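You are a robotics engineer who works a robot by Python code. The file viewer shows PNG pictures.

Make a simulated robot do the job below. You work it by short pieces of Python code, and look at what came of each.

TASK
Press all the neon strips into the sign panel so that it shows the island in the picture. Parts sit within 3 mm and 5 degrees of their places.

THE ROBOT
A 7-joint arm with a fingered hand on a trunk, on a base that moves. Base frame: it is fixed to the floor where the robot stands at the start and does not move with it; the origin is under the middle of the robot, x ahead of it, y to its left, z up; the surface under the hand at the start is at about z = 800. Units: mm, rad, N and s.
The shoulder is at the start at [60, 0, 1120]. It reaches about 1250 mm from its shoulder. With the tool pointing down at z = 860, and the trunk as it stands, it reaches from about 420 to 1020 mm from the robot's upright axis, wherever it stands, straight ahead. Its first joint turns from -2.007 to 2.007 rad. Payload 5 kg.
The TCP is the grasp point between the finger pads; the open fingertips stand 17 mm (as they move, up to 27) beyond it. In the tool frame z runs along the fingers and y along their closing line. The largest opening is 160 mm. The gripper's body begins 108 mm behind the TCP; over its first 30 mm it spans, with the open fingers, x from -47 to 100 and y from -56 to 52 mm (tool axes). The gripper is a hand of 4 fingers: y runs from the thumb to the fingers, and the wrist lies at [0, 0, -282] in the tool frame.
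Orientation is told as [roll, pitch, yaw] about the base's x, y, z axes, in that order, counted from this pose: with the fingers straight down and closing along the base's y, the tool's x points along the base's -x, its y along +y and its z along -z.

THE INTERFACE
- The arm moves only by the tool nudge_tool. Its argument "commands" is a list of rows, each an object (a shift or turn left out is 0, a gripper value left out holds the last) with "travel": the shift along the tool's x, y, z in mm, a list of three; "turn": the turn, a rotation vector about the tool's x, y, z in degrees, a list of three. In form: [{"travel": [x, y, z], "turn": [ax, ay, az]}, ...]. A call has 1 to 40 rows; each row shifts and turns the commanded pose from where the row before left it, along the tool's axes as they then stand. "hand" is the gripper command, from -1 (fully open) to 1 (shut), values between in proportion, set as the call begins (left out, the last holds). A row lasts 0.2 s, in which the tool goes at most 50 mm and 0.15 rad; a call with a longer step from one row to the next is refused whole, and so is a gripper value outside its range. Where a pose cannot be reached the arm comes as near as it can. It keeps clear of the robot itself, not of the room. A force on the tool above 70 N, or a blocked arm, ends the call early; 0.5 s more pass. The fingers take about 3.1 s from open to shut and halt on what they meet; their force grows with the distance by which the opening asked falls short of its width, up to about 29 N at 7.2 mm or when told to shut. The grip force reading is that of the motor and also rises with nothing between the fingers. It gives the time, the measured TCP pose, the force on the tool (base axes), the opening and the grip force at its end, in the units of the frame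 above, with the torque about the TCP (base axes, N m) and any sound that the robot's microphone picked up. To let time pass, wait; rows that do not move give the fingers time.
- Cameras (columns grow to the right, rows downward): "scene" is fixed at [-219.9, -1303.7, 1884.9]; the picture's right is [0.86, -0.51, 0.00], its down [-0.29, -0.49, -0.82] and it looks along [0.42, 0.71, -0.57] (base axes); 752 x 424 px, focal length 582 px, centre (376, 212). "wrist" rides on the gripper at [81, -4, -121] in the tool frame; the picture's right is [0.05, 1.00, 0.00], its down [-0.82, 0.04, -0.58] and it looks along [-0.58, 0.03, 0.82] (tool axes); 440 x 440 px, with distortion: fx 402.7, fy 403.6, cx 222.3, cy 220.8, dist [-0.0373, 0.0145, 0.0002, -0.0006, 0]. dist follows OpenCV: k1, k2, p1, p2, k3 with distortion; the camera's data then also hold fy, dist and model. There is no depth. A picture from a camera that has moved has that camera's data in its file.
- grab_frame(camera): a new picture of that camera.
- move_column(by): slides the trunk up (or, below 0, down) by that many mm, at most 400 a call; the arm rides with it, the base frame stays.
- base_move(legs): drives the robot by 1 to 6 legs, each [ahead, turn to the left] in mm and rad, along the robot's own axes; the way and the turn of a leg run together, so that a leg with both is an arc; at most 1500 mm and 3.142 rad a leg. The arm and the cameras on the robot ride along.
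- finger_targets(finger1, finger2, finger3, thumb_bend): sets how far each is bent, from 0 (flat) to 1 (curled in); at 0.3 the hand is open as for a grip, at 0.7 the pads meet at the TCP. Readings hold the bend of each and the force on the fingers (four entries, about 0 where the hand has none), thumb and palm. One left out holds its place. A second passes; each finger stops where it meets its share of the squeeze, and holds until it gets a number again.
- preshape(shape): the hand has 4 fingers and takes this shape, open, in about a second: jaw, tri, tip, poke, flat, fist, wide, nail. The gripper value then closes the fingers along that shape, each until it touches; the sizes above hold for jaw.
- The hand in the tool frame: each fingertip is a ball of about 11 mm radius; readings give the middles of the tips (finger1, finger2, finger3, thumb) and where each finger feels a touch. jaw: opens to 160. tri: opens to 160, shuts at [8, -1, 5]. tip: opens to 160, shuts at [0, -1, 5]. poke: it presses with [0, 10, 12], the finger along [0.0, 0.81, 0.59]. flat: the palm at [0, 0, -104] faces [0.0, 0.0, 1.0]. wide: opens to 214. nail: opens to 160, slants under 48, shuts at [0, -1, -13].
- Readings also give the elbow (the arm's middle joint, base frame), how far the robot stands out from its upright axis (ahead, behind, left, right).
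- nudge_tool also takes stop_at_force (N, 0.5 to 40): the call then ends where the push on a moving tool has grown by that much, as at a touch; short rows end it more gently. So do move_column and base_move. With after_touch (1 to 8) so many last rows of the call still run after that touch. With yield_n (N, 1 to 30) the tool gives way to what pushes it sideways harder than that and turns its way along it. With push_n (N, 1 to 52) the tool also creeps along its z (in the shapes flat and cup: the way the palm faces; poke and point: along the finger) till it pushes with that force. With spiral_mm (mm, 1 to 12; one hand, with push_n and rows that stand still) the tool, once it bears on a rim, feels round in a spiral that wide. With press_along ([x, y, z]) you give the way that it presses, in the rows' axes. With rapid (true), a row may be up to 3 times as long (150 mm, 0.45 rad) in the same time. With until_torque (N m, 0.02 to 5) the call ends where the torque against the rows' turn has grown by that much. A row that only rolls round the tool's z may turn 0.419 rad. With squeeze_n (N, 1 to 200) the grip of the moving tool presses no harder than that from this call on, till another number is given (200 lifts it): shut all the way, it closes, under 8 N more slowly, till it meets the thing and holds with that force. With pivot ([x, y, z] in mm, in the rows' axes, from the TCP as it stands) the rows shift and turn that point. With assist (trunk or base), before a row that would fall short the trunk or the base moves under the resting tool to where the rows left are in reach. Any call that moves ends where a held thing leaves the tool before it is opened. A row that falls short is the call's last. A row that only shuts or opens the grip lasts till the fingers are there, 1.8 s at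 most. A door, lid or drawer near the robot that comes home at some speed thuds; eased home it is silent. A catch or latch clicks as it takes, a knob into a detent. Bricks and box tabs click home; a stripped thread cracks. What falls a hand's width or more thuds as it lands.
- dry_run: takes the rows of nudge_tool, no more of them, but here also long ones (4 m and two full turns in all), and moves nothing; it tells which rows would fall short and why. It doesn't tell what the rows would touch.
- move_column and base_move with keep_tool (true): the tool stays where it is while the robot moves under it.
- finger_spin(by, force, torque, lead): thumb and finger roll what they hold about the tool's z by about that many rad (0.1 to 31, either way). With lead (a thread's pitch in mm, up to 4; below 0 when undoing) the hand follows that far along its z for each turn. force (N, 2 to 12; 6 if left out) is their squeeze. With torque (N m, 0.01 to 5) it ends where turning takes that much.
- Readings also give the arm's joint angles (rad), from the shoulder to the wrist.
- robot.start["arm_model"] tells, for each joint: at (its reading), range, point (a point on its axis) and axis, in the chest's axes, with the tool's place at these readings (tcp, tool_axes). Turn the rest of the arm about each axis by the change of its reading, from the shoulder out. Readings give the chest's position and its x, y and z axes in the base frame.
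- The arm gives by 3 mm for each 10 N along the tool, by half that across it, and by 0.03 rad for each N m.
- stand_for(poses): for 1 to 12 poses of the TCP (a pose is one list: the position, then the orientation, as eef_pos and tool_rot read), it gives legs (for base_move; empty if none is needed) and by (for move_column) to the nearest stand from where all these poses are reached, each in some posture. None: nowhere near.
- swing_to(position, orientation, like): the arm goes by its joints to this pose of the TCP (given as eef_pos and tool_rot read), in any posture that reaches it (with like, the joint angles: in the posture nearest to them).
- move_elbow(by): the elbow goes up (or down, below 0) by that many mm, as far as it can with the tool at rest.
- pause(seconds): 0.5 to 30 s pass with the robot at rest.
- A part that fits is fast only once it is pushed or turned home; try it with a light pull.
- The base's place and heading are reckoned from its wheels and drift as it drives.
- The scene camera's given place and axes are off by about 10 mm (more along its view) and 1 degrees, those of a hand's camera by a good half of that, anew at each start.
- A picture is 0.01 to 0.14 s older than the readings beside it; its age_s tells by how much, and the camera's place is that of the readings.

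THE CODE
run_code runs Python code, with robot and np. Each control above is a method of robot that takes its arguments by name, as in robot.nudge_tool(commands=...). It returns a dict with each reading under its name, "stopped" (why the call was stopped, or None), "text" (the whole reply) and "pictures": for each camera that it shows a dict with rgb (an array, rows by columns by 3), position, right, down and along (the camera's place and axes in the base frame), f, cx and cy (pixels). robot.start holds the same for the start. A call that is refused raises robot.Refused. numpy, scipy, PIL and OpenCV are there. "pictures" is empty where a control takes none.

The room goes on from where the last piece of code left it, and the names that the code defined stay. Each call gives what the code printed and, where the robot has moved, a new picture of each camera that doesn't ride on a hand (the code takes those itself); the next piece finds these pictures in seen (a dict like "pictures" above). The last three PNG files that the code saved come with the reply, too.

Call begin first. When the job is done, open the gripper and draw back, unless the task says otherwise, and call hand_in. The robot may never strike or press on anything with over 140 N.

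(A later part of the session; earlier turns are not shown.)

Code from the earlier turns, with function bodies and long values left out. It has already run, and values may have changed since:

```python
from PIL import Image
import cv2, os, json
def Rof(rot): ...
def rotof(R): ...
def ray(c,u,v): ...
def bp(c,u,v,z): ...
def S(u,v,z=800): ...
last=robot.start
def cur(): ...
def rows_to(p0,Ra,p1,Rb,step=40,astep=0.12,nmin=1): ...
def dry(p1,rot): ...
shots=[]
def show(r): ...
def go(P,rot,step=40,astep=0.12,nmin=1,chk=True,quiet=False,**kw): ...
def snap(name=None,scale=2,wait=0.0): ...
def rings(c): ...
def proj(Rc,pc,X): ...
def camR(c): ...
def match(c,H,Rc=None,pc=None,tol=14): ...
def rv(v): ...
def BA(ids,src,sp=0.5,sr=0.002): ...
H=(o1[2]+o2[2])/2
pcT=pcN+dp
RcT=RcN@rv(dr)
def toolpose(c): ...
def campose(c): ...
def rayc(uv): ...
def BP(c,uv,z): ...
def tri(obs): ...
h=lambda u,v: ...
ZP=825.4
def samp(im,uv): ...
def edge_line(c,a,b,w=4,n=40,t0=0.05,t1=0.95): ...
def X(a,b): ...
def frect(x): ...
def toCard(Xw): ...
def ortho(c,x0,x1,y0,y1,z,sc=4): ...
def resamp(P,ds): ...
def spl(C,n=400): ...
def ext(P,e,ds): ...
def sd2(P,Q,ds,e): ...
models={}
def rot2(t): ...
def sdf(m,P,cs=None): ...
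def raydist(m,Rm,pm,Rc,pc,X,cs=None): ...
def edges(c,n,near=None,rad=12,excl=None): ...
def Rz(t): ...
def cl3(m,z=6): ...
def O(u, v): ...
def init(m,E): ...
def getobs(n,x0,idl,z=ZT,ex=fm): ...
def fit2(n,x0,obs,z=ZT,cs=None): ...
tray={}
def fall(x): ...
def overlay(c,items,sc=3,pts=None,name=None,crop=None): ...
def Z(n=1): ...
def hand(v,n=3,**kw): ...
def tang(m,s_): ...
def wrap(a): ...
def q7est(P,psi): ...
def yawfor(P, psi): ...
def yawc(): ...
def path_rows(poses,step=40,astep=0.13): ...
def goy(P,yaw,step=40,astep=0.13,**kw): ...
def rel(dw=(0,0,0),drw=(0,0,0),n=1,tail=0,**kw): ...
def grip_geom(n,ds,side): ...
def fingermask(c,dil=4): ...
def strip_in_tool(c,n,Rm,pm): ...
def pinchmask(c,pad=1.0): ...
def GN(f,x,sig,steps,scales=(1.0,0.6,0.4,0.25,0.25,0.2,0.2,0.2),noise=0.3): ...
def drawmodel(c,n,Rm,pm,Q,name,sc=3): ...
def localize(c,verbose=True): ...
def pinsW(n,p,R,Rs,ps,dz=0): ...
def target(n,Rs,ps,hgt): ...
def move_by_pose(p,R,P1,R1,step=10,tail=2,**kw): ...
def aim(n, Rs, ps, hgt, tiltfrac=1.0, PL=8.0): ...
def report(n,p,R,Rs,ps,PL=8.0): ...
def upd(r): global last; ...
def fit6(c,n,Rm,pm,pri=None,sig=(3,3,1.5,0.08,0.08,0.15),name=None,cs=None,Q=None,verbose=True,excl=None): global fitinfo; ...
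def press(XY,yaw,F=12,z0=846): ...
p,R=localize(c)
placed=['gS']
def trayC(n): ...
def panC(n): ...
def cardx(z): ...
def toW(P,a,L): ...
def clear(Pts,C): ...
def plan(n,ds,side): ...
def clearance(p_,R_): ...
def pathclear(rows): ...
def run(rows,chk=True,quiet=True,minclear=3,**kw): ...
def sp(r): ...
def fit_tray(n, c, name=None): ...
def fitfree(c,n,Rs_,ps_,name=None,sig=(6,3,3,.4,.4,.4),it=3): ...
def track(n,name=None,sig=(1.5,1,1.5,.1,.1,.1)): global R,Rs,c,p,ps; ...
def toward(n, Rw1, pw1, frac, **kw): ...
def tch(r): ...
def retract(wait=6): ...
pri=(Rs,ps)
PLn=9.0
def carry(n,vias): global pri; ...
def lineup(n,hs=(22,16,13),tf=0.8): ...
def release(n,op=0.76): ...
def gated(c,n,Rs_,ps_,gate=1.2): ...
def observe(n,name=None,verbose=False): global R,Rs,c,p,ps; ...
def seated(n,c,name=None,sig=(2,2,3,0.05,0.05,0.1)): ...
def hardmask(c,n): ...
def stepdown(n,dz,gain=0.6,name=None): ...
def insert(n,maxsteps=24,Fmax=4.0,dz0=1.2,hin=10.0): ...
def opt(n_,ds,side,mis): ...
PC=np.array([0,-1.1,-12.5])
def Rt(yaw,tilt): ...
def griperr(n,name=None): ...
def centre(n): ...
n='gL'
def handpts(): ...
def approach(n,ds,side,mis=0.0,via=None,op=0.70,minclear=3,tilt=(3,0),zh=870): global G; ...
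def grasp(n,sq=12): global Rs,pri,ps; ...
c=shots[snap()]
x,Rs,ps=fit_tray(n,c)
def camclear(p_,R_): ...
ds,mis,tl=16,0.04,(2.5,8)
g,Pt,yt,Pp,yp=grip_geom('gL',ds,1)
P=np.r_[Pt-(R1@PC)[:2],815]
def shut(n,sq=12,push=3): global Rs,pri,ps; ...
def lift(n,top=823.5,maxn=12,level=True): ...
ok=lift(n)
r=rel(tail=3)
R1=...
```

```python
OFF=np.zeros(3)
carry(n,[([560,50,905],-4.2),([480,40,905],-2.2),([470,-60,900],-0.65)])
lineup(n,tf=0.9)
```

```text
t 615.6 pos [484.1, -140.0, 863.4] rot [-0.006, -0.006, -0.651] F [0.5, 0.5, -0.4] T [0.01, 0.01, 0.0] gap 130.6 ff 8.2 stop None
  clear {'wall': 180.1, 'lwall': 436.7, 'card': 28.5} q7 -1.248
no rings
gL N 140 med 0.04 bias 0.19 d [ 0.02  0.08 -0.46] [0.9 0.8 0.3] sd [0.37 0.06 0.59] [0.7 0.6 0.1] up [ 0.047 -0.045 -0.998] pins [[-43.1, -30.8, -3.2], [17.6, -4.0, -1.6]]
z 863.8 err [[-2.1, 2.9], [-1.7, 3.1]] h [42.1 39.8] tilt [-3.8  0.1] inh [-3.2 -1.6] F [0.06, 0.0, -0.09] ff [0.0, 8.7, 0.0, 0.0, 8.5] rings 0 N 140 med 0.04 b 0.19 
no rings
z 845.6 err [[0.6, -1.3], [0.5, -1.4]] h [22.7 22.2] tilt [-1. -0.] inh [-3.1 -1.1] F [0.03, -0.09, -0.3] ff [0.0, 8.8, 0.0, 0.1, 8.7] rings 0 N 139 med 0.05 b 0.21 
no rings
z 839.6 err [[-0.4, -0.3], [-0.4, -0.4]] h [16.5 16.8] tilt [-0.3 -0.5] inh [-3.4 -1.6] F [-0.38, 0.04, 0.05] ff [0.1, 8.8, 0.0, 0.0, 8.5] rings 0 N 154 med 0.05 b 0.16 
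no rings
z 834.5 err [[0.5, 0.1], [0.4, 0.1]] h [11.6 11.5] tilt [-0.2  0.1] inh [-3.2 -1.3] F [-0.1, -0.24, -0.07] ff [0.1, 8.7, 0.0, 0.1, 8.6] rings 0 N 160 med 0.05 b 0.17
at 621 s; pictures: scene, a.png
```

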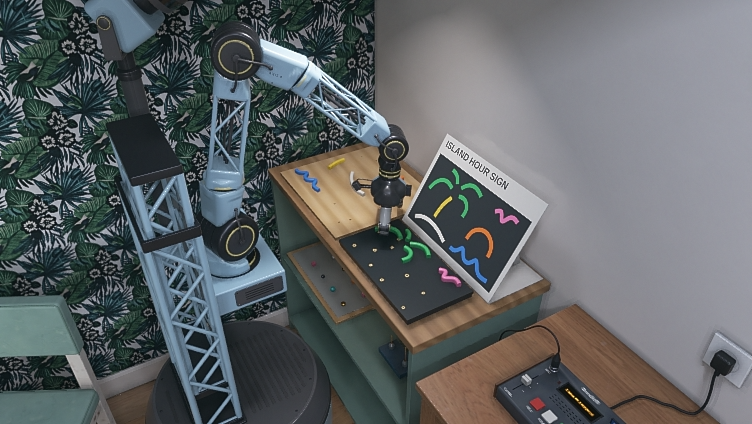

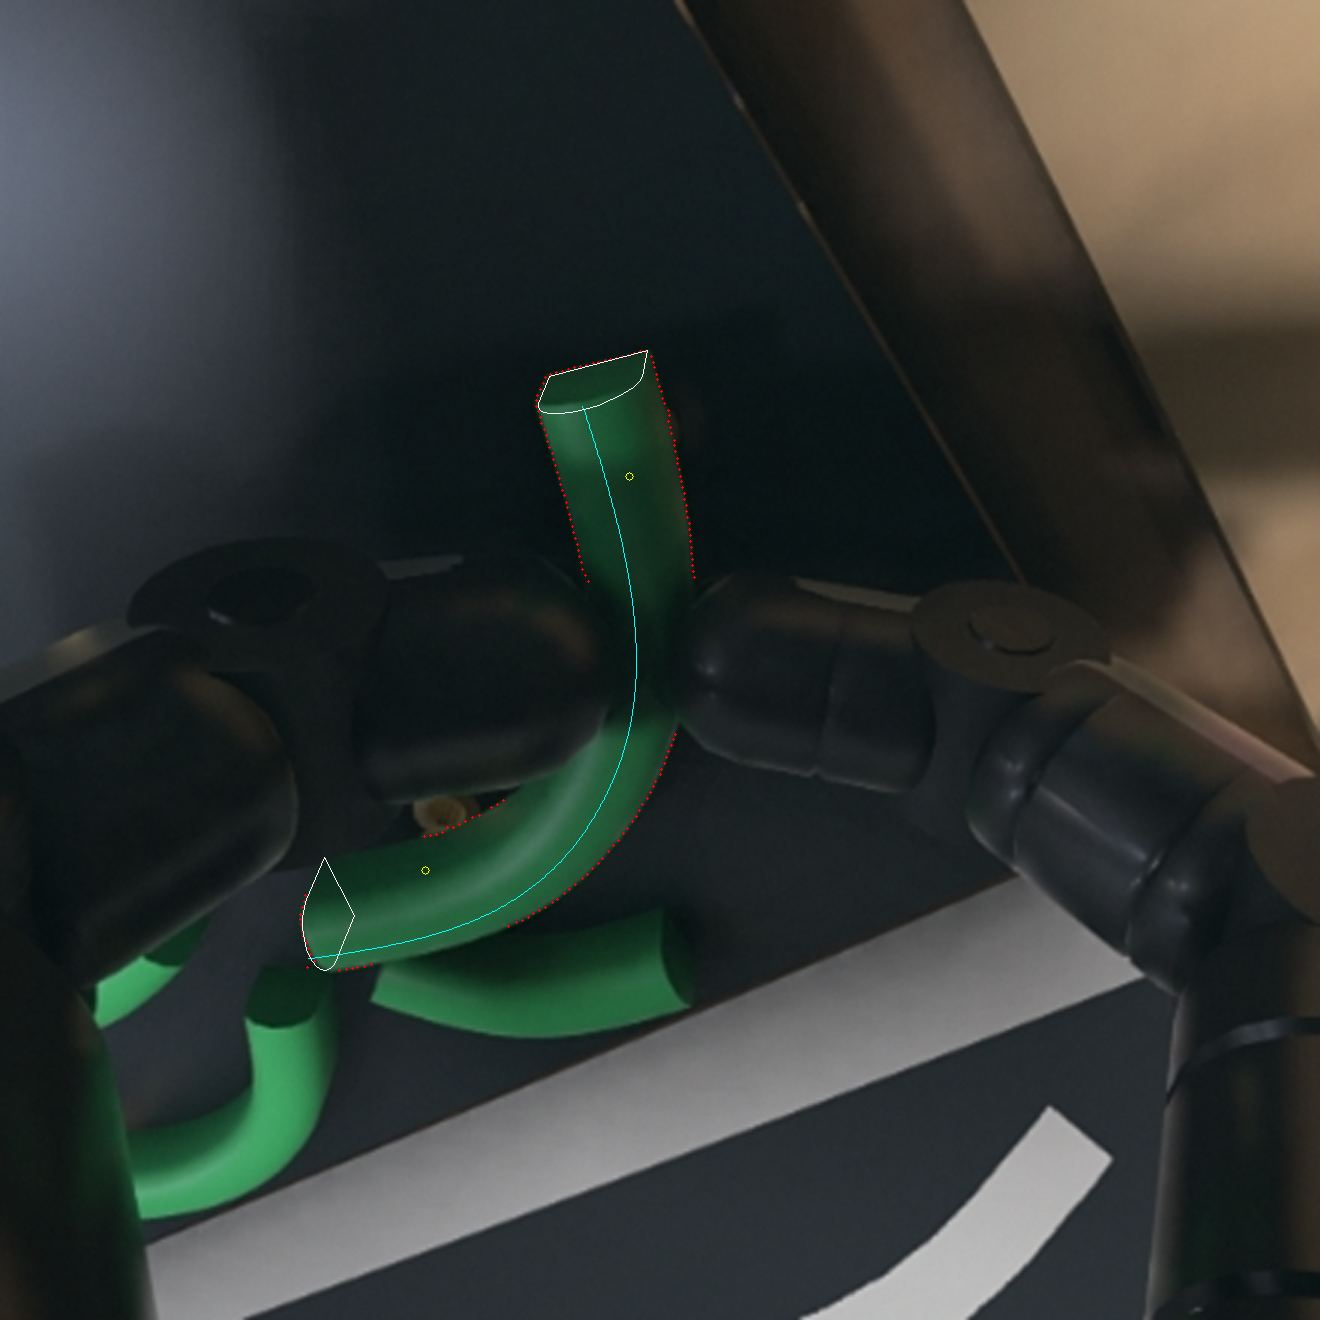

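```python
def localize(c,verbose=True,usestrips=None):
    c.pop('Rc',None); c.pop('pc',None)
    p,R=toolpose(c); c['rings']=rings(c); mm=match(c,H,R@RcT,p+R@pcT,tol=5); 
    mm=[a for a in mm if np.linalg.norm(proj(R@RcT,p+R@pcT,H[a[0]])[0]-a[1])<8]; c['m']=mm
    Hs=H[[a[0] for a in mm]]; uv=np.array([a[1] for a in mm]); S_=[]
    if usestrips or (usestrips is None and len(mm)<2):
        ex=pinchmask(c)
        for k in placed:
            m=models[k]; pm=np.r_[m['o'],ZP]; Rc,pc=R@RcT,p+R@pcT; near=proj(Rc,pc,cl3(m,8)+pm)
            if (((cl3(m,8)+pm-pc)@Rc)[:,2]<60).any() or ((near>0)&(near<440)).all(1).mean()<0.3: continue
            Q=edges(c,k,near,excl=ex)
            if len(Q)<15: continue
            X=rayc(Q); X=X[np.abs(raydist(m,np.eye(3),pm,Rc,pc,X))<1.5]
            if len(X)>15: S_.append((k,m,pm,X))
    if len(mm)==0 and not S_:
        print('no landmarks'); c['tp']=(p,R); return p,R
    def pose(x): return p+x[:3],rv(x[3:6])@R
    def f(x):
        p1,R1=pose(x); Rc,pc=R1@RcT,p1+R1@pcT
        a=[(proj(Rc,pc,Hs)-uv).ravel()] if len(mm) else []
        return np.concatenate(a+[0.25*(raydist(m,np.eye(3),pm,Rc,pc,X)-x[6]) for k,m,pm,X in S_])
    x,res,sd=GN(f,np.zeros(7),[.6,.6,.6,.0015,.0015,.002,0.2],[.1,.1,.1,.001,.001,.001,.05],scales=(3,1,0.5,0.4) if not S_ else (1,0.3,0.15,0.1,0.1),noise=0.15)
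    p1,R1=pose(x); c['Rc']=R1@RcT; c['pc']=p1+R1@pcT; c['tp']=(p1,R1)
    if verbose: print('loc',[a[0] for a in mm],[(k,len(X)) for k,_,_,X in S_],'rms',np.sqrt(np.mean(res**2)).round(2),'d',x[:3].round(2),(x[3:6]*1000).round(1),'b',x[6].round(2),'p',p1.round(2))
    return p1,R1
observe(n,verbose=True)
def zoomhole(n,k,name,w=22,sc=20,gain=2.0):
    Rc,pc=campose(c); hk=H[models[n]['holes'][k]]; u=proj(Rc,pc,hk)[0]; x0,y0=int(u[0])-w,int(u[1])-w
    im=cv2.resize((c['rgb'][y0:y0+2*w,x0:x0+2*w].astype(float)*gain).clip(0,255).astype(np.uint8),None,fx=sc,fy=sc,interpolation=cv2.INTER_CUBIC)
    a=np.linspace(0,2*np.pi,40); ci=np.c_[np.cos(a),np.sin(a),0*a]; big_=k==0
    def dr_(P,col): cv2.polylines(im,[((proj(Rc,pc,P)-[x0,y0]+.5)*sc).astype(np.int32)],True,col,1)
    dr_(hk+ci*(5.1 if big_ else 4.3),(0,255,255)); dr_(hk+ci*(2.7 if big_ else 1.9),(0,255,255))
    for dz in (-PLn,-5): dr_((np.r_[models[n]['pins'][k],dz]+ci*(2.3 if big_ else 1.5))@(R@Rs).T+R@ps+p,(255,0,0))
    Image.fromarray(im).save(name+'.png')
zoomhole(n,0,'b')
```

```text
loc [] [('gS', 84), ('gT', 100), ('gR', 20)] rms 0.07 d [-0.22 -0.82  0.4 ] [-0.1 -0.1 -1.2] b 0.15 p [ 487.08 -142.96  834.9 ]
gL N 162 med 0.05 bias 0.16 d [-0.04  0.08 -0.36] [0.5 0.4 0.2] sd [0.32 0.05 0.53] [0.5 0.5 0.1] up [ 0.053 -0.051 -0.997] pins [[-43.3, -30.7, -3.2], [17.5, -4.0, -1.3]]
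z 834.9 err [[0.2, -0.7], [0.2, -0.7]] h [12.  11.8] tilt [-0.4 -0. ] inh [-3.2 -1.3] F [-0.1, -0.24, -0.07] ff [0.1, 8.7, 0.0, 0.1, 8.6] rings 0 N 162 med 0.05 b 0.16
at 621 s; pictures: b.png
```

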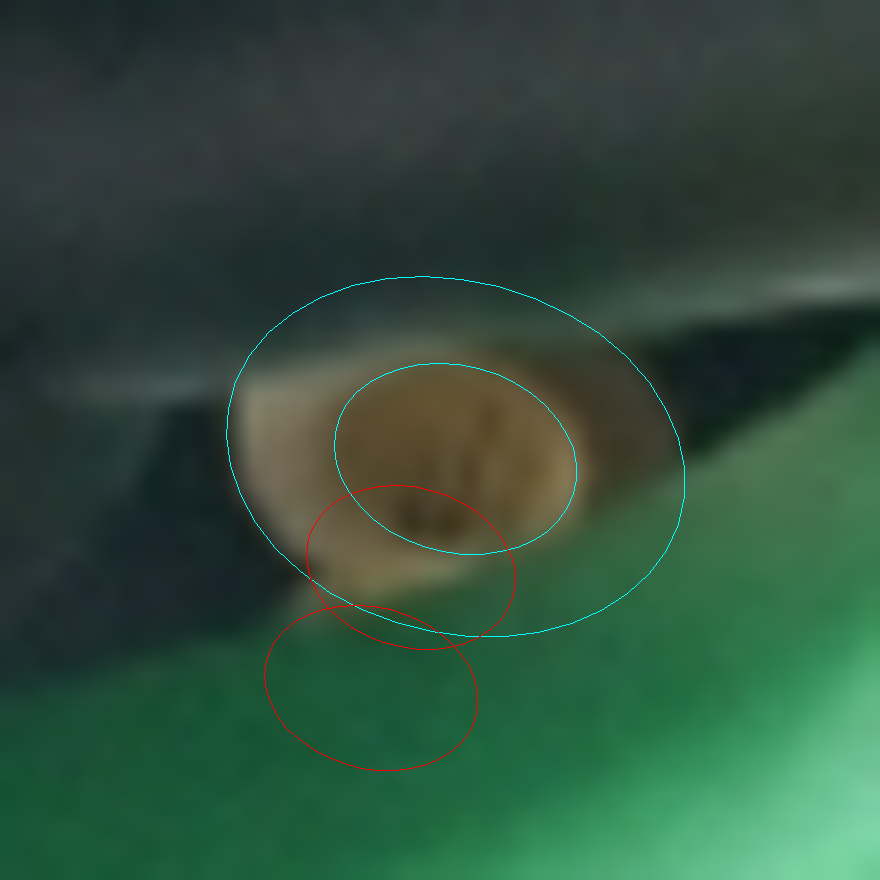

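```python
insert(n,maxsteps=26,hin=9.2); print(tch(last))
```

```text
z 834.9 err [[0.3, -0.8], [0.2, -0.8]] h [12.  11.7] tilt [-0.5  0. ] inh [-3.2 -1.2] F [-0.22, 0.2, -0.05] ff [0.0, 8.7, 0.0, 0.0, 8.6] rings 0 N 163 med 0.05 b 0.17 
z 834.9 err [[0.3, -0.8], [0.3, -0.9]] h [11.9 11.6] tilt [-0.3  0.1] inh [-3.1 -1.1] F [-0.07, -0.13, -0.27] ff [0.0, 8.8, 0.0, 0.0, 8.5] rings 0 N 160 med 0.05 b 0.18 
z 833.8 err [[0.7, -1.2], [0.6, -1.3]] h [10.5  9.9] tilt [-0.7  0.1] inh [-2.9 -0.5] F [-0.17, 0.06, -0.35] ff [0.0, 8.7, 0.0, 0.0, 8.6] rings 0 N 158 med 0.05 b 0.22 
z 834.3 err [[0.5, 0.6], [0.4, 0.5]] h [11.2 11. ] tilt [-0.4  0. ] inh [-3.1 -1. ] F [-0.07, 0.08, 0.09] ff [0.0, 8.7, 0.1, 0.1, 8.7] rings 0 N 163 med 0.05 b 0.18 
z 833.8 err [[-0.3, -0.1], [-0.4, -0.2]] h [10.9 10.6] tilt [-0.5 -0.1] inh [-3.2 -1.2] F [0.06, -0.02, -0.21] ff [0.0, 8.7, 0.0, 0.0, 8.6] rings 0 N 163 med 0.05 b 0.17 
z 832.7 err [[0.3, -0.3], [0.2, -0.3]] h [9.8 9.7] tilt [-0.2 -0. ] inh [-3.2 -1.4] F [0.28, -0.03, -0.1] ff [0.0, 8.8, 0.0, 0.1, 8.6] rings 0 N 164 med 0.05 b 0.16 
z 832.1 err [[-0.1, 0.3], [-0.3, 0.2]] h [9.1 9.1] tilt [-0.4 -0.2] inh [-3.1 -1.4] F [0.29, 0.22, -0.39] ff [0.0, 8.7, 0.1, 0.1, 8.6] rings 0 N 162 med 0.05 b 0.15 
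z 831.3 err [[-0.2, 0.5], [-0.1, 0.6]] h [7.6 8.4] tilt [ 0.  -0.7] inh [-2.4 -1.4] F [0.24, 0.57, 0.9] ff [0.1, 9.2, 0.0, 0.1, 9.0] rings 0 N 162 med 0.05 b 0.15 
z 831.3 err [[-0.1, 0.4], [-0.1, 0.4]] h [7.7 8.2] tilt [-0.3 -0.6] inh [-2.6 -1.3] F [-0.3, 0.39, 0.46] ff [0.1, 8.9, 0.0, 0.1, 9.0] rings 0 N 161 med 0.05 b 0.16 
z 830.2 err [[-0.3, 0.3], [-0.3, 0.3]] h [6.3 7.8] tilt [ 0.9 -1. ] inh [-2.3 -2. ] F [-0.11, 0.95, 1.23] ff [0.1, 9.3, 0.0, 0.0, 9.3] rings 0 N 163 med 0.05 b 0.12 
z 830.2 err [[-0.2, 0.2], [-0.2, 0.2]] h [6.2 7.5] tilt [ 0.8 -0.9] inh [-2.1 -1.7] F [-0.13, 1.11, 1.13] ff [0.0, 9.5, 0.0, 0.0, 9.4] rings 0 N 160 med 0.04 b 0.15 
z 830.2 err [[-0.1, 0.2], [-0.1, 0.2]] h [6.1 7.4] tilt [ 0.8 -0.9] inh [-2.1 -1.6] F [0.19, 0.45, 0.72] ff [0.1, 9.2, 0.0, 0.0, 9.4] rings 0 N 160 med 0.04 b 0.15 
z 828.3 err [[-0.4, 0.3], [-0.2, 0.3]] h [5.3 5.3] tilt [0.2 0.2] inh [-3.2 -1.4] F [-0.76, 0.47, 0.23] ff [0.1, 8.8, 0.1, 0.0, 9.4] rings 0 N 168 med 0.05 b 0.15 
z 826.9 err [[-0.5, 0.3], [-0.4, 0.4]] h [4.2 3.9] tilt [0.3 0.4] inh [-3.4 -1.4] F [-1.09, 0.4, 0.29] ff [0.0, 8.9, 0.0, 0.1, 9.2] rings 0 N 177 med 0.05 b 0.14 
z 826.3 err [[-0.8, 0.8], [-0.7, 0.8]] h [3.5 3.2] tilt [0.2 0.5] inh [-3.4 -1.2] F [-0.63, -0.05, 0.0] ff [0.0, 8.9, 0.0, 0.0, 9.1] rings 0 N 178 med 0.05 b 0.12 
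z 825.2 err [[-0.8, 0.9], [-0.8, 0.9]] h [1.8 2.3] tilt [ 0.8 -0. ] inh [-2.8 -1.5] F [-0.34, -0.03, 0.03] ff [0.0, 9.0, 0.0, 0.0, 9.4] rings 0 N 174 med 0.05 b 0.12 
   >> heard: snap
z 824.8 err [[-0.9, 0.9], [-1.0, 0.9]] h [1.1 2.2] tilt [ 1.2 -0.4] inh [-2.4 -1.7] F [-0.46, -0.42, 2.85] ff [0.1, 9.8, 0.1, 0.0, 10.8] rings 0 N 171 med 0.05 b 0.12 
z 824.5 err [[-0.8, 0.9], [-0.9, 0.8]] h [1.  2.1] tilt [ 1.4 -0.3] inh [-2.5 -1.9] F [-1.72, -1.5, 6.16] ff [0.0, 9.7, 0.0, 0.1, 13.3] rings 0 N 176 med 0.05 b 0.14 
force 6.16
 [-, [-1.8, 2.5, -6.4], -, [-1.9, -9.7, -4.6]]
at 644 s; pictures: scene, a.png
```

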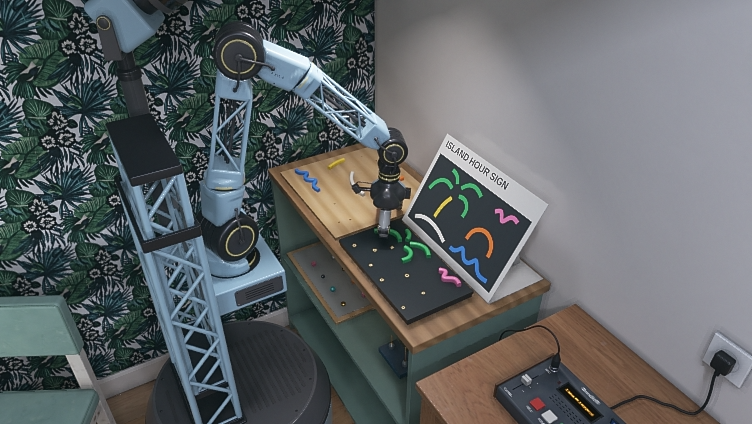

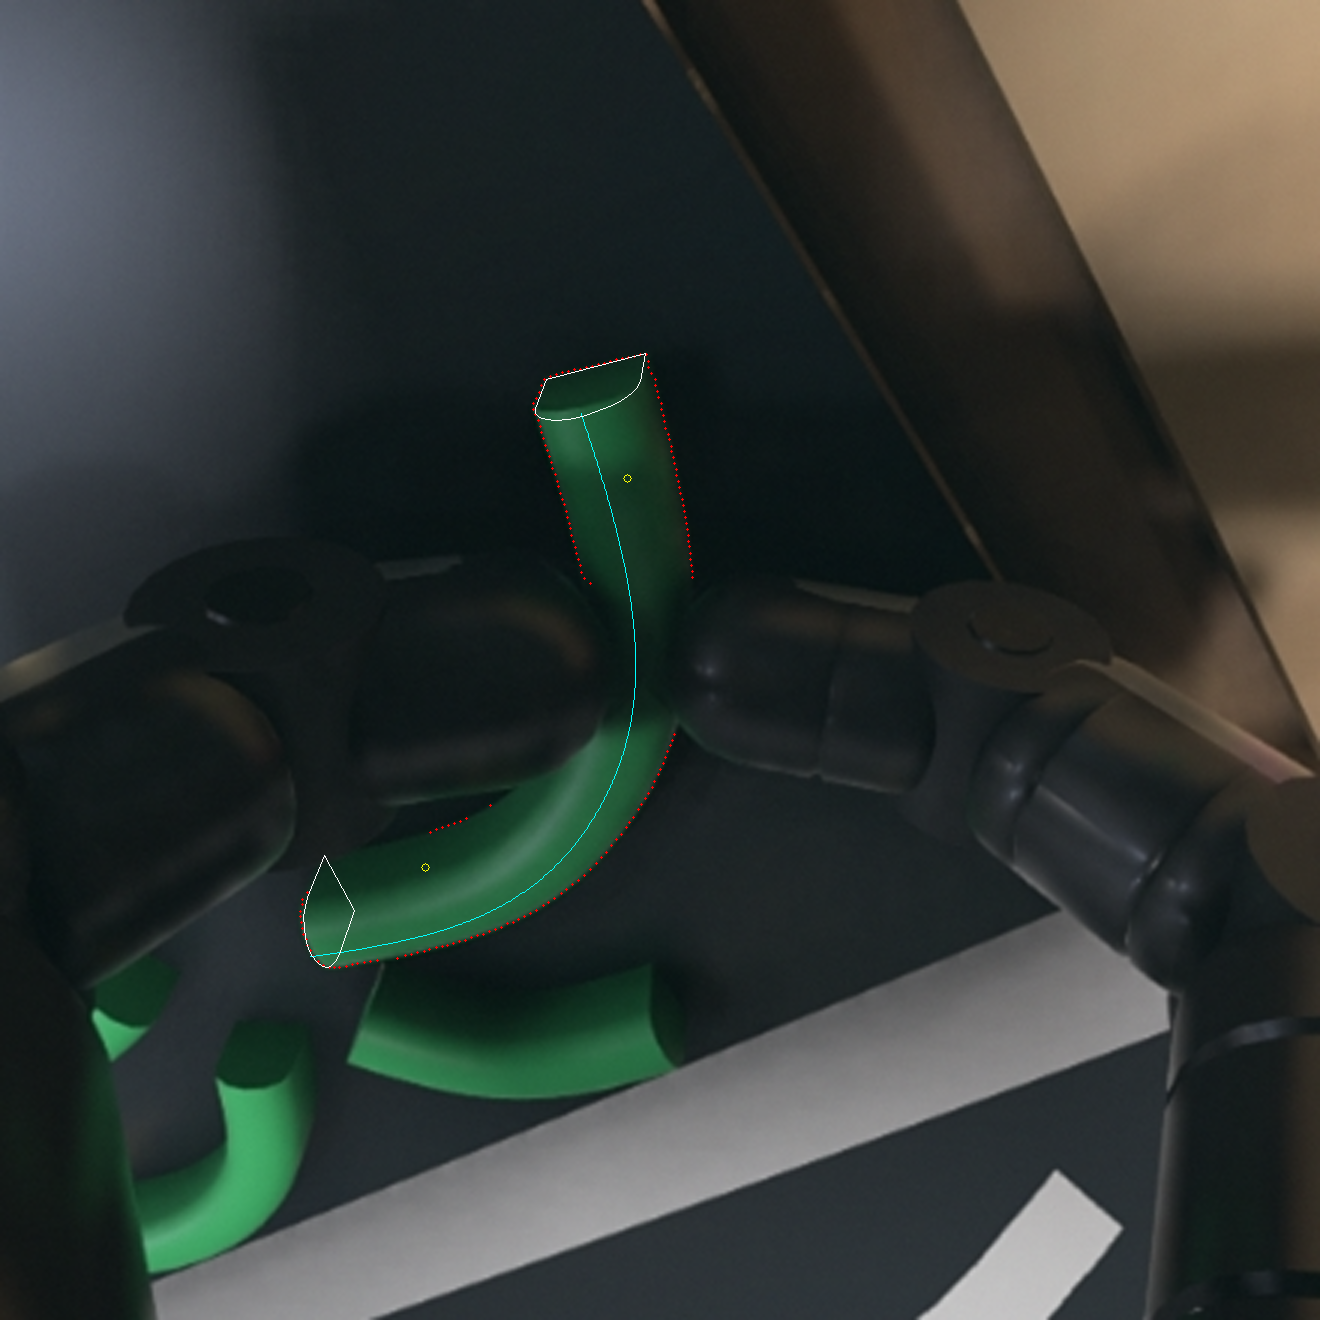

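```python
release(n)
n='orange'
for ds in (6,8,10):
    g,Pt,yt,Pp,yp=grip_geom(n,ds,1)
    for tl in ((2,0),(4,0)):
        R1=Rt(yt,tl); print(ds,tl,round(clearance(np.r_[Pt-(R1@PC)[:2],812],R1)['wall'],1))
goy([520,20,905],-1.2)
approach(n,8,1,via=[600,110,890],tilt=(3,0),minclear=0.5,op=0.72)
```

```text
open 20.1 [0.0, 1.2, 0.0, 0.0, 0.1, 0.0] [-0.13, -0.01, 1.55]
t 647.8 pos [487.1, -140.8, 847.6] rot [-0.048, 0.049, -0.655] F [-0.3, 0.9, -0.2] T [0.01, 0.0, 0.03] gap 18.8 ff 0.0 stop None
loc [] [('gS', 87), ('gT', 127), ('gR', 28)] rms 0.05 d [ 0.16 -0.78  0.61] [-0.7 -0.1 -0.2] b 0.17 p [ 486.7  -141.36  849.  ]
gL base - socket [[0.1, 0.4, -0.0], [-0.2, 0.3, 0.5]] tilt [ 0.5 -0.2] 194
6 (2, 0) -1.6
6 (4, 0) -1.3
8 (2, 0) -0.6
8 (4, 0) -0.2
10 (2, 0) 0.6
10 (4, 0) 0.9
CLEAR {'wall': -0.4, 'lwall': 190.2, 'card': 145.0}
Traceback (most recent call last):
  File "code74", line 9, in <module>
    approach(n,8,1,via=[600,110,890],tilt=(3,0),minclear=0.5,op=0.72)
    ~~~~~~~~^^^^^^^^^^^^^^^^^^^^^^^^^^^^^^^^^^^^^^^^^^^^^^^^^^^^^^^^^
  File "code64", line 20, in approach
    run(path_rows([(np.r_[Pt-off,zh],R1)],step=15,astep=0.06),quiet=False,minclear=minclear,stop_at_force=4)
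    ~~~^^^^^^^^^^^^^^^^^^^^^^^^^^^^^^^^^^^^^^^^^^^^^^^^^^^^^^^^^^^^^^^^^^^^^^^^^^^^^^^^^^^^^^^^^^^^^^^^^^^^^
  File "code38", line 28, in run
    if min(pc_.values())<minclear: print('CLEAR',pc_); raise RuntimeError('too close')
                                                       ^^^^^^^^^^^^^^^^^^^^^^^^^^^^^^^
RuntimeError: too close
at 652 s; pictures: scene, c.png
```

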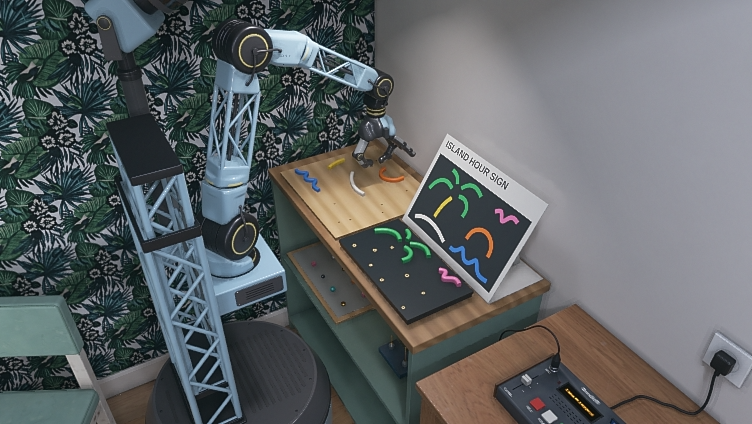

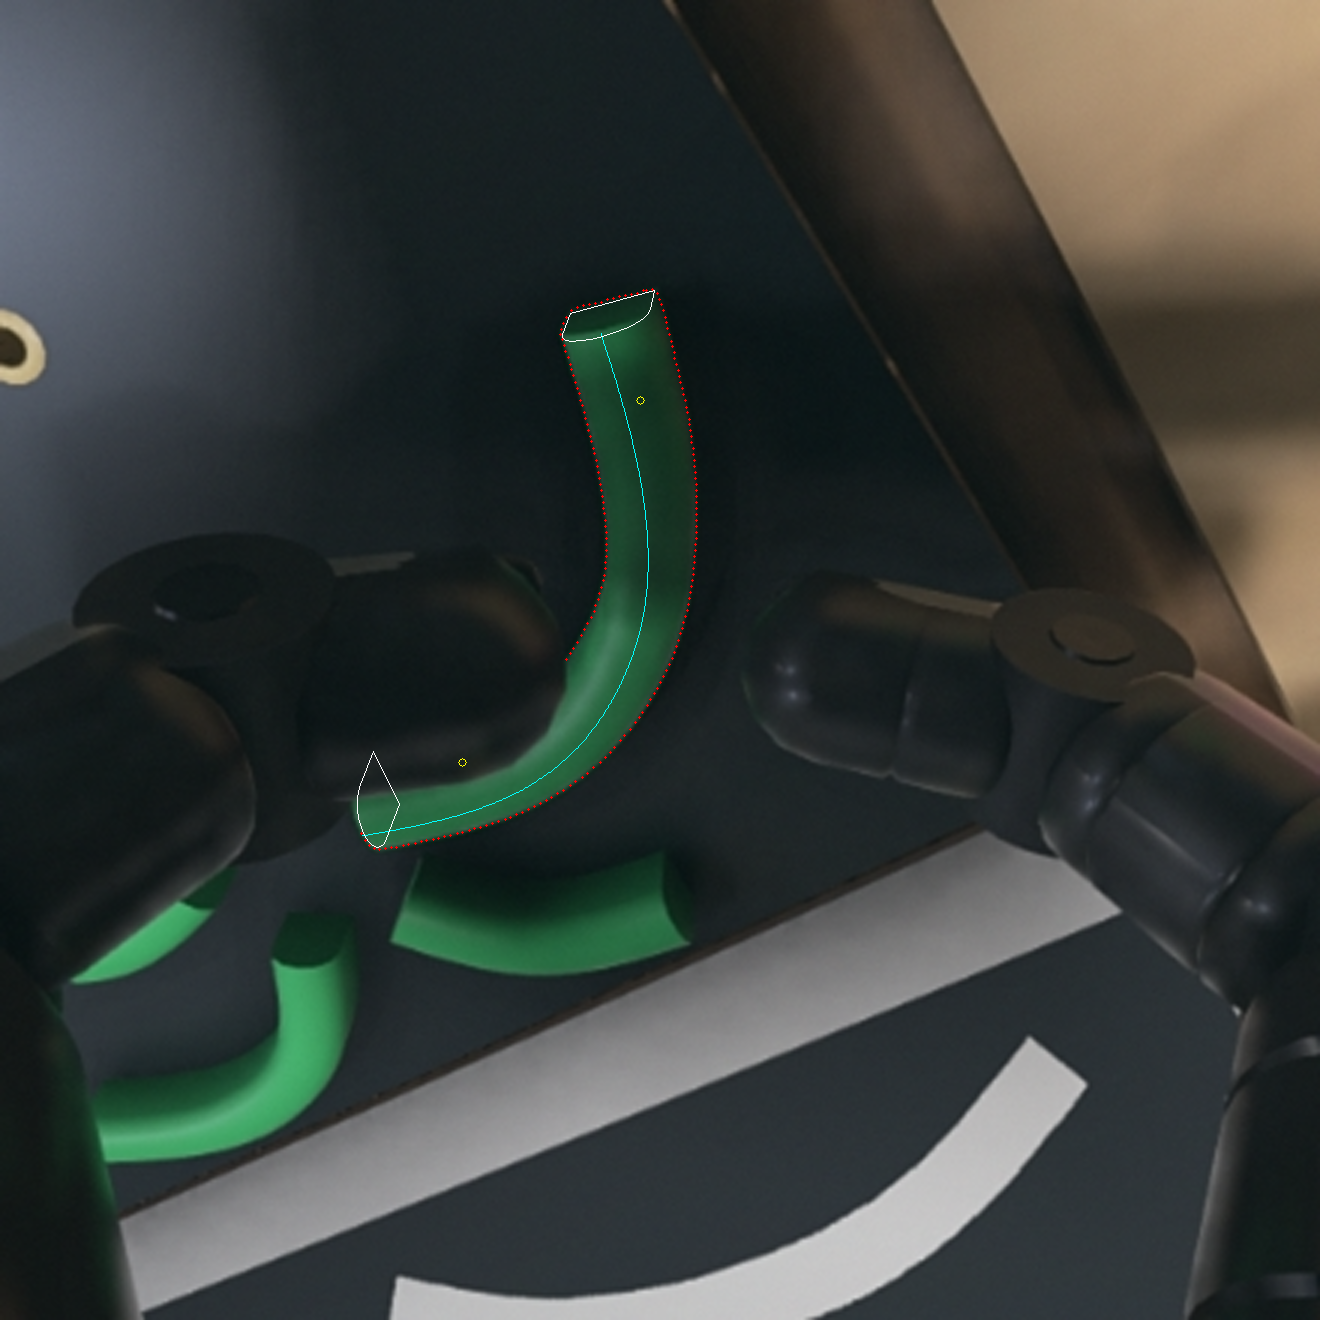

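```python
import inspect
def approach(n,ds,side,mis=0.0,via=None,op=0.70,minclear=3,tilt=(2,0),zh=870,pre=None):
    global G
    if last['shape']!='nail': upd(robot.preshape(shape='nail')); hand(op,n=12)
    else: hand(op,n=3)
    if pre: upd(robot.finger_targets(finger1=pre,finger3=pre)); r=upd(robot.pause(seconds=4)); print(r['fingertips'])
    g,Pt,yt,Pp,yp=grip_geom(n,ds,side); G=dict(n=n,g=g,yp=yp+mis,yt=yt+mis,ds=ds,side=side,mis=mis,tilt=tilt)
    R1=Rt(yt+mis,tilt); off=(R1@PC)[:2]
    if via is not None: goy(via,yt+mis)
    run(path_rows([(np.r_[Pt-off,zh],R1)],step=15,astep=0.06),quiet=False,minclear=minclear,stop_at_force=4)
    assert not last['stopped']
    c=shots[snap(wait=0.5)]; x,_,_=fit_tray(n,c,'b'); print('tray',tray[n][1].round(3),x.round(3),fitinfo['N'],fitinfo['med'].round(2))
    x[2]=tray[n][1][2]+wrap(x[2]-tray[n][1][2]); assert np.abs(x-tray[n][1])[:2].max()<3
    tray[n]=(0,(x+tray[n][1])/2)
    g,Pt,yt,Pp,yp=grip_geom(n,ds,side); R1=Rt(yt+mis,tilt)
    run(path_rows([(np.r_[Pt-off,836],R1)],step=8),minclear=minclear,stop_at_force=3); assert not last['stopped']; rel(tail=1)
    for z in (829,820,814.5):
        e,p_,R_,x=griperr(n); d=e*0.6; d[2]=z-p_[2]; r=rel(d,n=4,tail=2,stop_at_force=3)
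        print('grip err',e.round(1),r['eef_pos'],r.get('mean force'),r['finger forces'],r['stopped'] or '')
        if r['stopped']: break
    e,p_,R_,x=griperr(n,'a'); print('grip err',e.round(1),{k:round(float(v)) for k,v in clearance(*cur()).items()},last['joint angles'][6])
approach(n,9,1,tilt=(2,0),minclear=2,op=0.73,pre=0.1)
```

```text
[[29.6, 114.5, -6.8], [0.0, 21.9, -10.8], [-28.9, 115.4, -7.3], [0.0, -24.1, -13.5]]
t 660.1 pos [642.7, 129.7, 868.7] rot [0.029, -0.002, -1.533] F [0.0, 0.1, -0.6] T [0.02, 0.03, 0.01] gap 127.7 ff 0.1 stop None
  clear {'wall': 9.2, 'lwall': 189.3, 'card': 145.6} q7 0.099
tray [665.739 127.432  -2.878] [666.027 126.852  -2.9  ] 216 0.09
grip err [ -0.6  -0.7 -23.9] [641.0, 129.9, 828.8] [0.07, -0.05, -0.24] [0.1, 0.0, 0.0, 0.0, 0.0, 0.1] 
grip err [  0.3  -0.7 -17.8] [639.8, 128.9, 821.3] [0.17, -0.1, -0.27] [0.0, 0.0, 0.1, 0.0, 0.1, 0.0] 
grip err [ 0.2  0.6 -9.3] [641.2, 130.8, 813.2] [-0.39, -0.48, 0.29] [0.1, 0.1, 0.1, 0.0, 0.1, 0.0] 
grip err [-0.8 -0.6 -1.7] {'wall': 10, 'lwall': 188, 'card': 140} 0.096
at 667 s; pictures: scene, b.png, a.png
```

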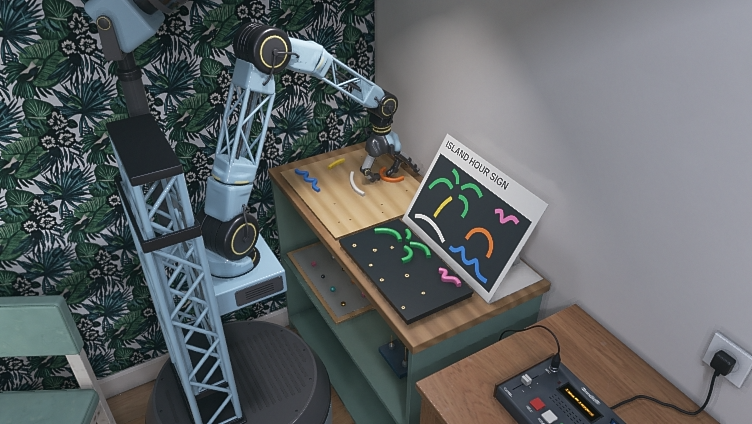

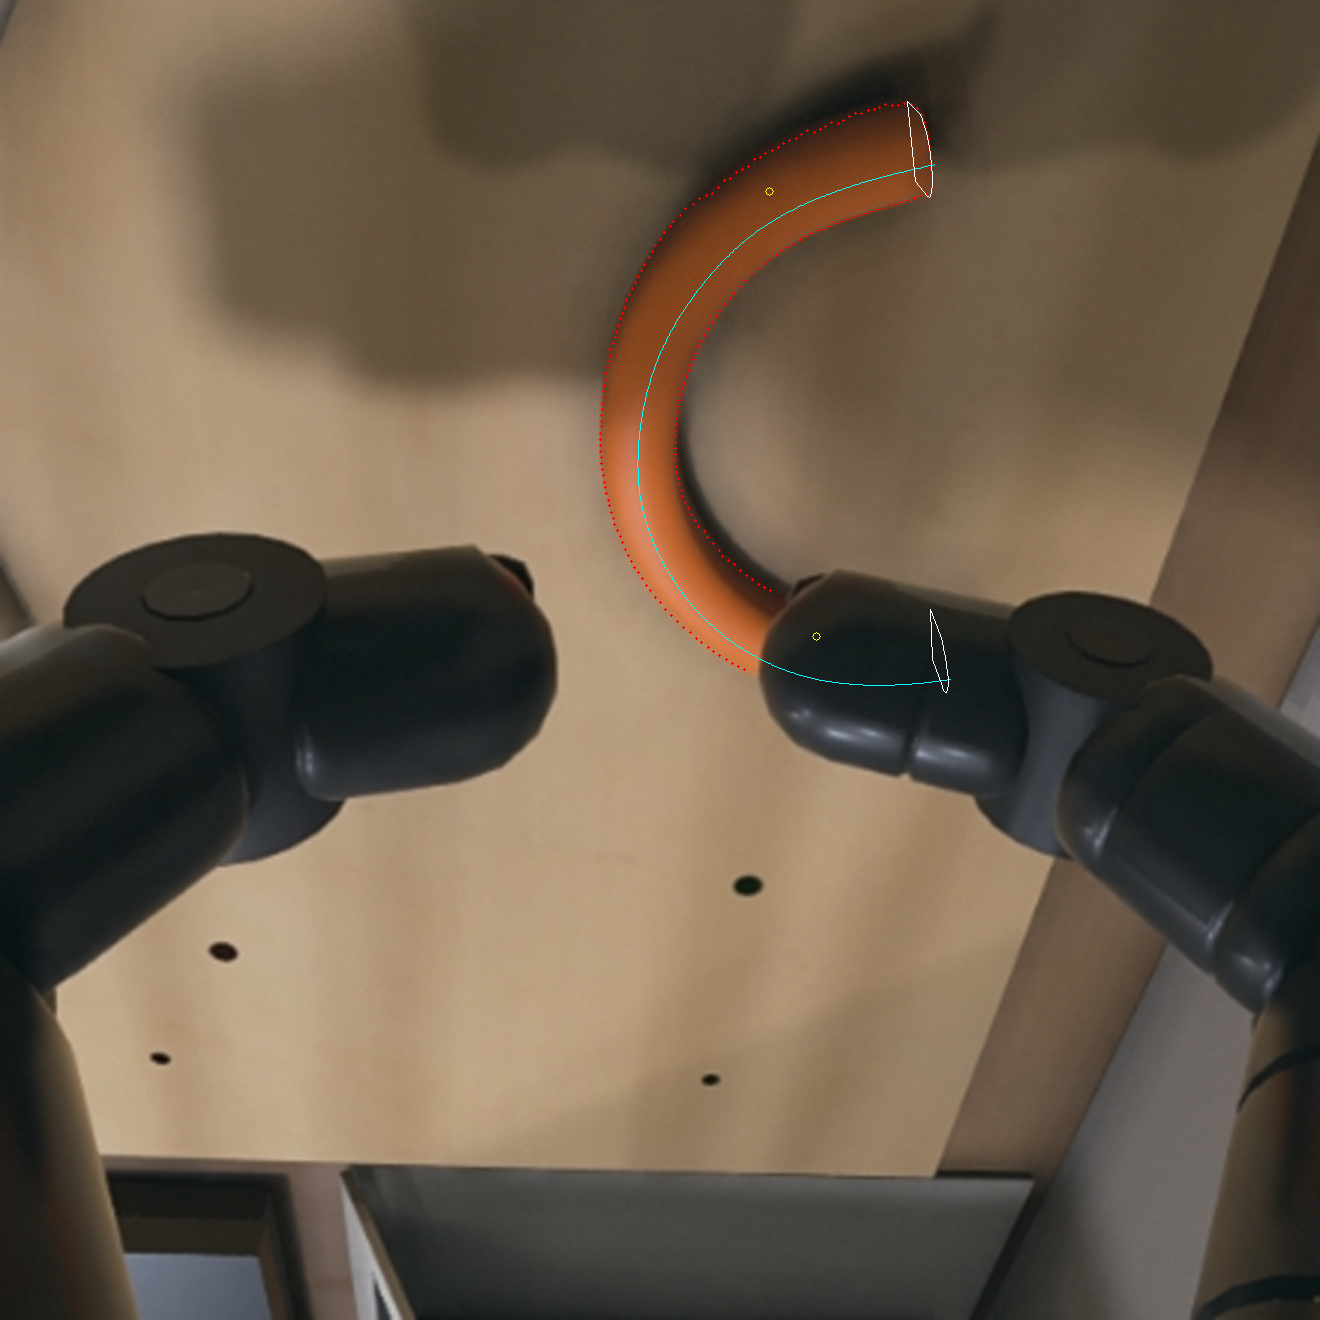

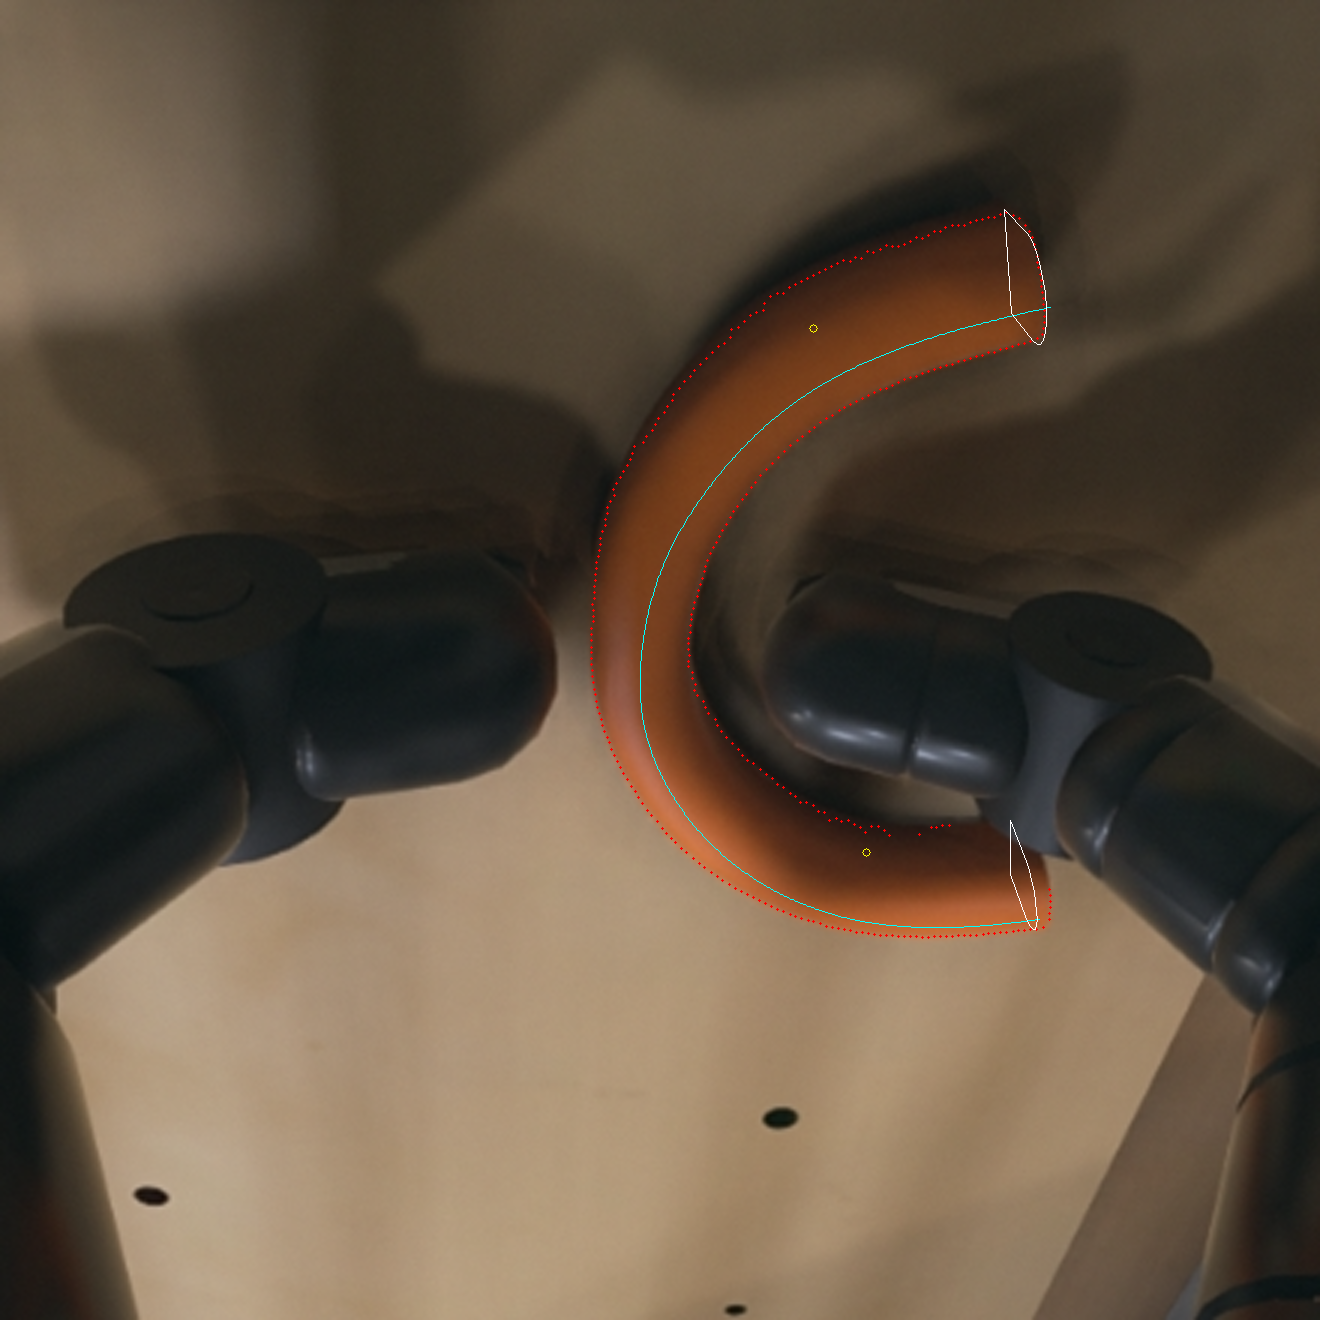

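```python
import inspect
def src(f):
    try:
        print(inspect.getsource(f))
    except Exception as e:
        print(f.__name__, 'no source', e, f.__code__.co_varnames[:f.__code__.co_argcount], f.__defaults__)
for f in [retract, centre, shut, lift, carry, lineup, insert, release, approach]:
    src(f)
```

```text
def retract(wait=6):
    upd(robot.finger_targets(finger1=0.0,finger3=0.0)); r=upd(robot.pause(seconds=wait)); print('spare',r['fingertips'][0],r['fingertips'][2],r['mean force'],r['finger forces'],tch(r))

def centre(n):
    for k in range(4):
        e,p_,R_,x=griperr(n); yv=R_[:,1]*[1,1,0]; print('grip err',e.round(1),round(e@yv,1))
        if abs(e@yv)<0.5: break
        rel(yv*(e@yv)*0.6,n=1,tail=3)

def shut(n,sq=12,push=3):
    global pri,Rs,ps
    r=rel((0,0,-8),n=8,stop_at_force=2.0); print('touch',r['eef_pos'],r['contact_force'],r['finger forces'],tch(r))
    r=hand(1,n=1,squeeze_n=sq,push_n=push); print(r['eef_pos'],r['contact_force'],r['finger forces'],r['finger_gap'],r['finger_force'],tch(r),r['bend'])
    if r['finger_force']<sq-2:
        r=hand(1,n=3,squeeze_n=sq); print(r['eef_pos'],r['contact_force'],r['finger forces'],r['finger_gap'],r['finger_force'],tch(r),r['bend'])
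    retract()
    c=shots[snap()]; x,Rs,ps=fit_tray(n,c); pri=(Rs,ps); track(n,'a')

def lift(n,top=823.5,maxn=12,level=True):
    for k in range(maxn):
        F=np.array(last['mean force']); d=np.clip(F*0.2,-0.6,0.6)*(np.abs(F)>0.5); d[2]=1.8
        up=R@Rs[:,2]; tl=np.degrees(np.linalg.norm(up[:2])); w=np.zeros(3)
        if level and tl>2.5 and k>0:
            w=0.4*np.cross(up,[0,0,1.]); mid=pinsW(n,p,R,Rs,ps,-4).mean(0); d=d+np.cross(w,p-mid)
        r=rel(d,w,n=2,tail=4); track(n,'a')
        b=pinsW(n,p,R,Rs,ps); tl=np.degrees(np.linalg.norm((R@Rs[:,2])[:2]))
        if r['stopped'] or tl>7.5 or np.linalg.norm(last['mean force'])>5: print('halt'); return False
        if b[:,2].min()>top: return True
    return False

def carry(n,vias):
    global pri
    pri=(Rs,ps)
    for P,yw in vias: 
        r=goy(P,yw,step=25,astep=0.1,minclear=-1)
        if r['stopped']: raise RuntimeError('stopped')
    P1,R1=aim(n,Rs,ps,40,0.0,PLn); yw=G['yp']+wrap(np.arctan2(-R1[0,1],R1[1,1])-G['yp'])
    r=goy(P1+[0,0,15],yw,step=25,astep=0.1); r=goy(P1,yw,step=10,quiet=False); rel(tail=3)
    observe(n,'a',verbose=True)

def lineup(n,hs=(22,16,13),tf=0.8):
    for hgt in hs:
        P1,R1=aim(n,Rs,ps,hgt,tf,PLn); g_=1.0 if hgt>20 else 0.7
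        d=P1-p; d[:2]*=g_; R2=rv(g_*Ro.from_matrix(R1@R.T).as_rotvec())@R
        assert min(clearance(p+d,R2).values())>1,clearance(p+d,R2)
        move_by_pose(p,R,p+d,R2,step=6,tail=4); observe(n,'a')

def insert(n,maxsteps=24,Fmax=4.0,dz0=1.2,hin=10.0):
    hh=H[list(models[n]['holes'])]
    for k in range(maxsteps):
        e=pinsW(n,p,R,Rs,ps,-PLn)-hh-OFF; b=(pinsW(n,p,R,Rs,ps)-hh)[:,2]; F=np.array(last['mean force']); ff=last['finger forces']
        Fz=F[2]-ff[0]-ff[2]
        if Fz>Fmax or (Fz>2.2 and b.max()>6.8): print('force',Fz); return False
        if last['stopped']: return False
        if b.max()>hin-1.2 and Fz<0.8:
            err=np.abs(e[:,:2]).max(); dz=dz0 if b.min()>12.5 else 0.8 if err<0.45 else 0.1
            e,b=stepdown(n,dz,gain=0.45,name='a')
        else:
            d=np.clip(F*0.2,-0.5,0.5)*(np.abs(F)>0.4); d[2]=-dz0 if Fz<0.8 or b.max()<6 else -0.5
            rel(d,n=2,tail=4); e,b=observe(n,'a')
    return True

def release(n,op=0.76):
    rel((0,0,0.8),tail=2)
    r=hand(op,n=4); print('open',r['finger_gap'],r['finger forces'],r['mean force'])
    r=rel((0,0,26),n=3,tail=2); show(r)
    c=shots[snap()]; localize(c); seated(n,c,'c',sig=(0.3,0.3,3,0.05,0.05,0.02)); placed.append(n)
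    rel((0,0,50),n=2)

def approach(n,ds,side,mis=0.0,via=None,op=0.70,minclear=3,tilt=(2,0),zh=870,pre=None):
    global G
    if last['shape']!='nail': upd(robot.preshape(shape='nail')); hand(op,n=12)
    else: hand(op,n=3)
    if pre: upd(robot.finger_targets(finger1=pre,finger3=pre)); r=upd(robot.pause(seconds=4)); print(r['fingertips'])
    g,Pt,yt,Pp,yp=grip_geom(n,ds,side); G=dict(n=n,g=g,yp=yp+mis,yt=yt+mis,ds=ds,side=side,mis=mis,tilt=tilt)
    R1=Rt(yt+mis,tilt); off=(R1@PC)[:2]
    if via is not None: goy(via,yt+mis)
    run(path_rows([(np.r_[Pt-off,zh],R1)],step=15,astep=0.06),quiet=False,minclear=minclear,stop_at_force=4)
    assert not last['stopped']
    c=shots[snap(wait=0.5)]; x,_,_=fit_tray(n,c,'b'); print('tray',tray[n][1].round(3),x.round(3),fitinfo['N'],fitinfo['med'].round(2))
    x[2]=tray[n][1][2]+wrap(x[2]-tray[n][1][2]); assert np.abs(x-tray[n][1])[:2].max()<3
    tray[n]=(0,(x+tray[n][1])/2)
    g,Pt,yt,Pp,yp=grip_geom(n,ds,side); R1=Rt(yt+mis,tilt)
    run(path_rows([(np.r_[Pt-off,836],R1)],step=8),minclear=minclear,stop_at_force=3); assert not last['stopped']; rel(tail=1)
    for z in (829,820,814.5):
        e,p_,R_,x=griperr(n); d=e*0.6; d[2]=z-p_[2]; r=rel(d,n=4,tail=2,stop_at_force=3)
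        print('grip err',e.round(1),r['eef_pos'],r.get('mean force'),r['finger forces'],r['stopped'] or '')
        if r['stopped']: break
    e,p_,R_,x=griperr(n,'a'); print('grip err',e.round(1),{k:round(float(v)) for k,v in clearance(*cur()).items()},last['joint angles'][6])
at 667 s; pictures: none, as the robot has not moved
```

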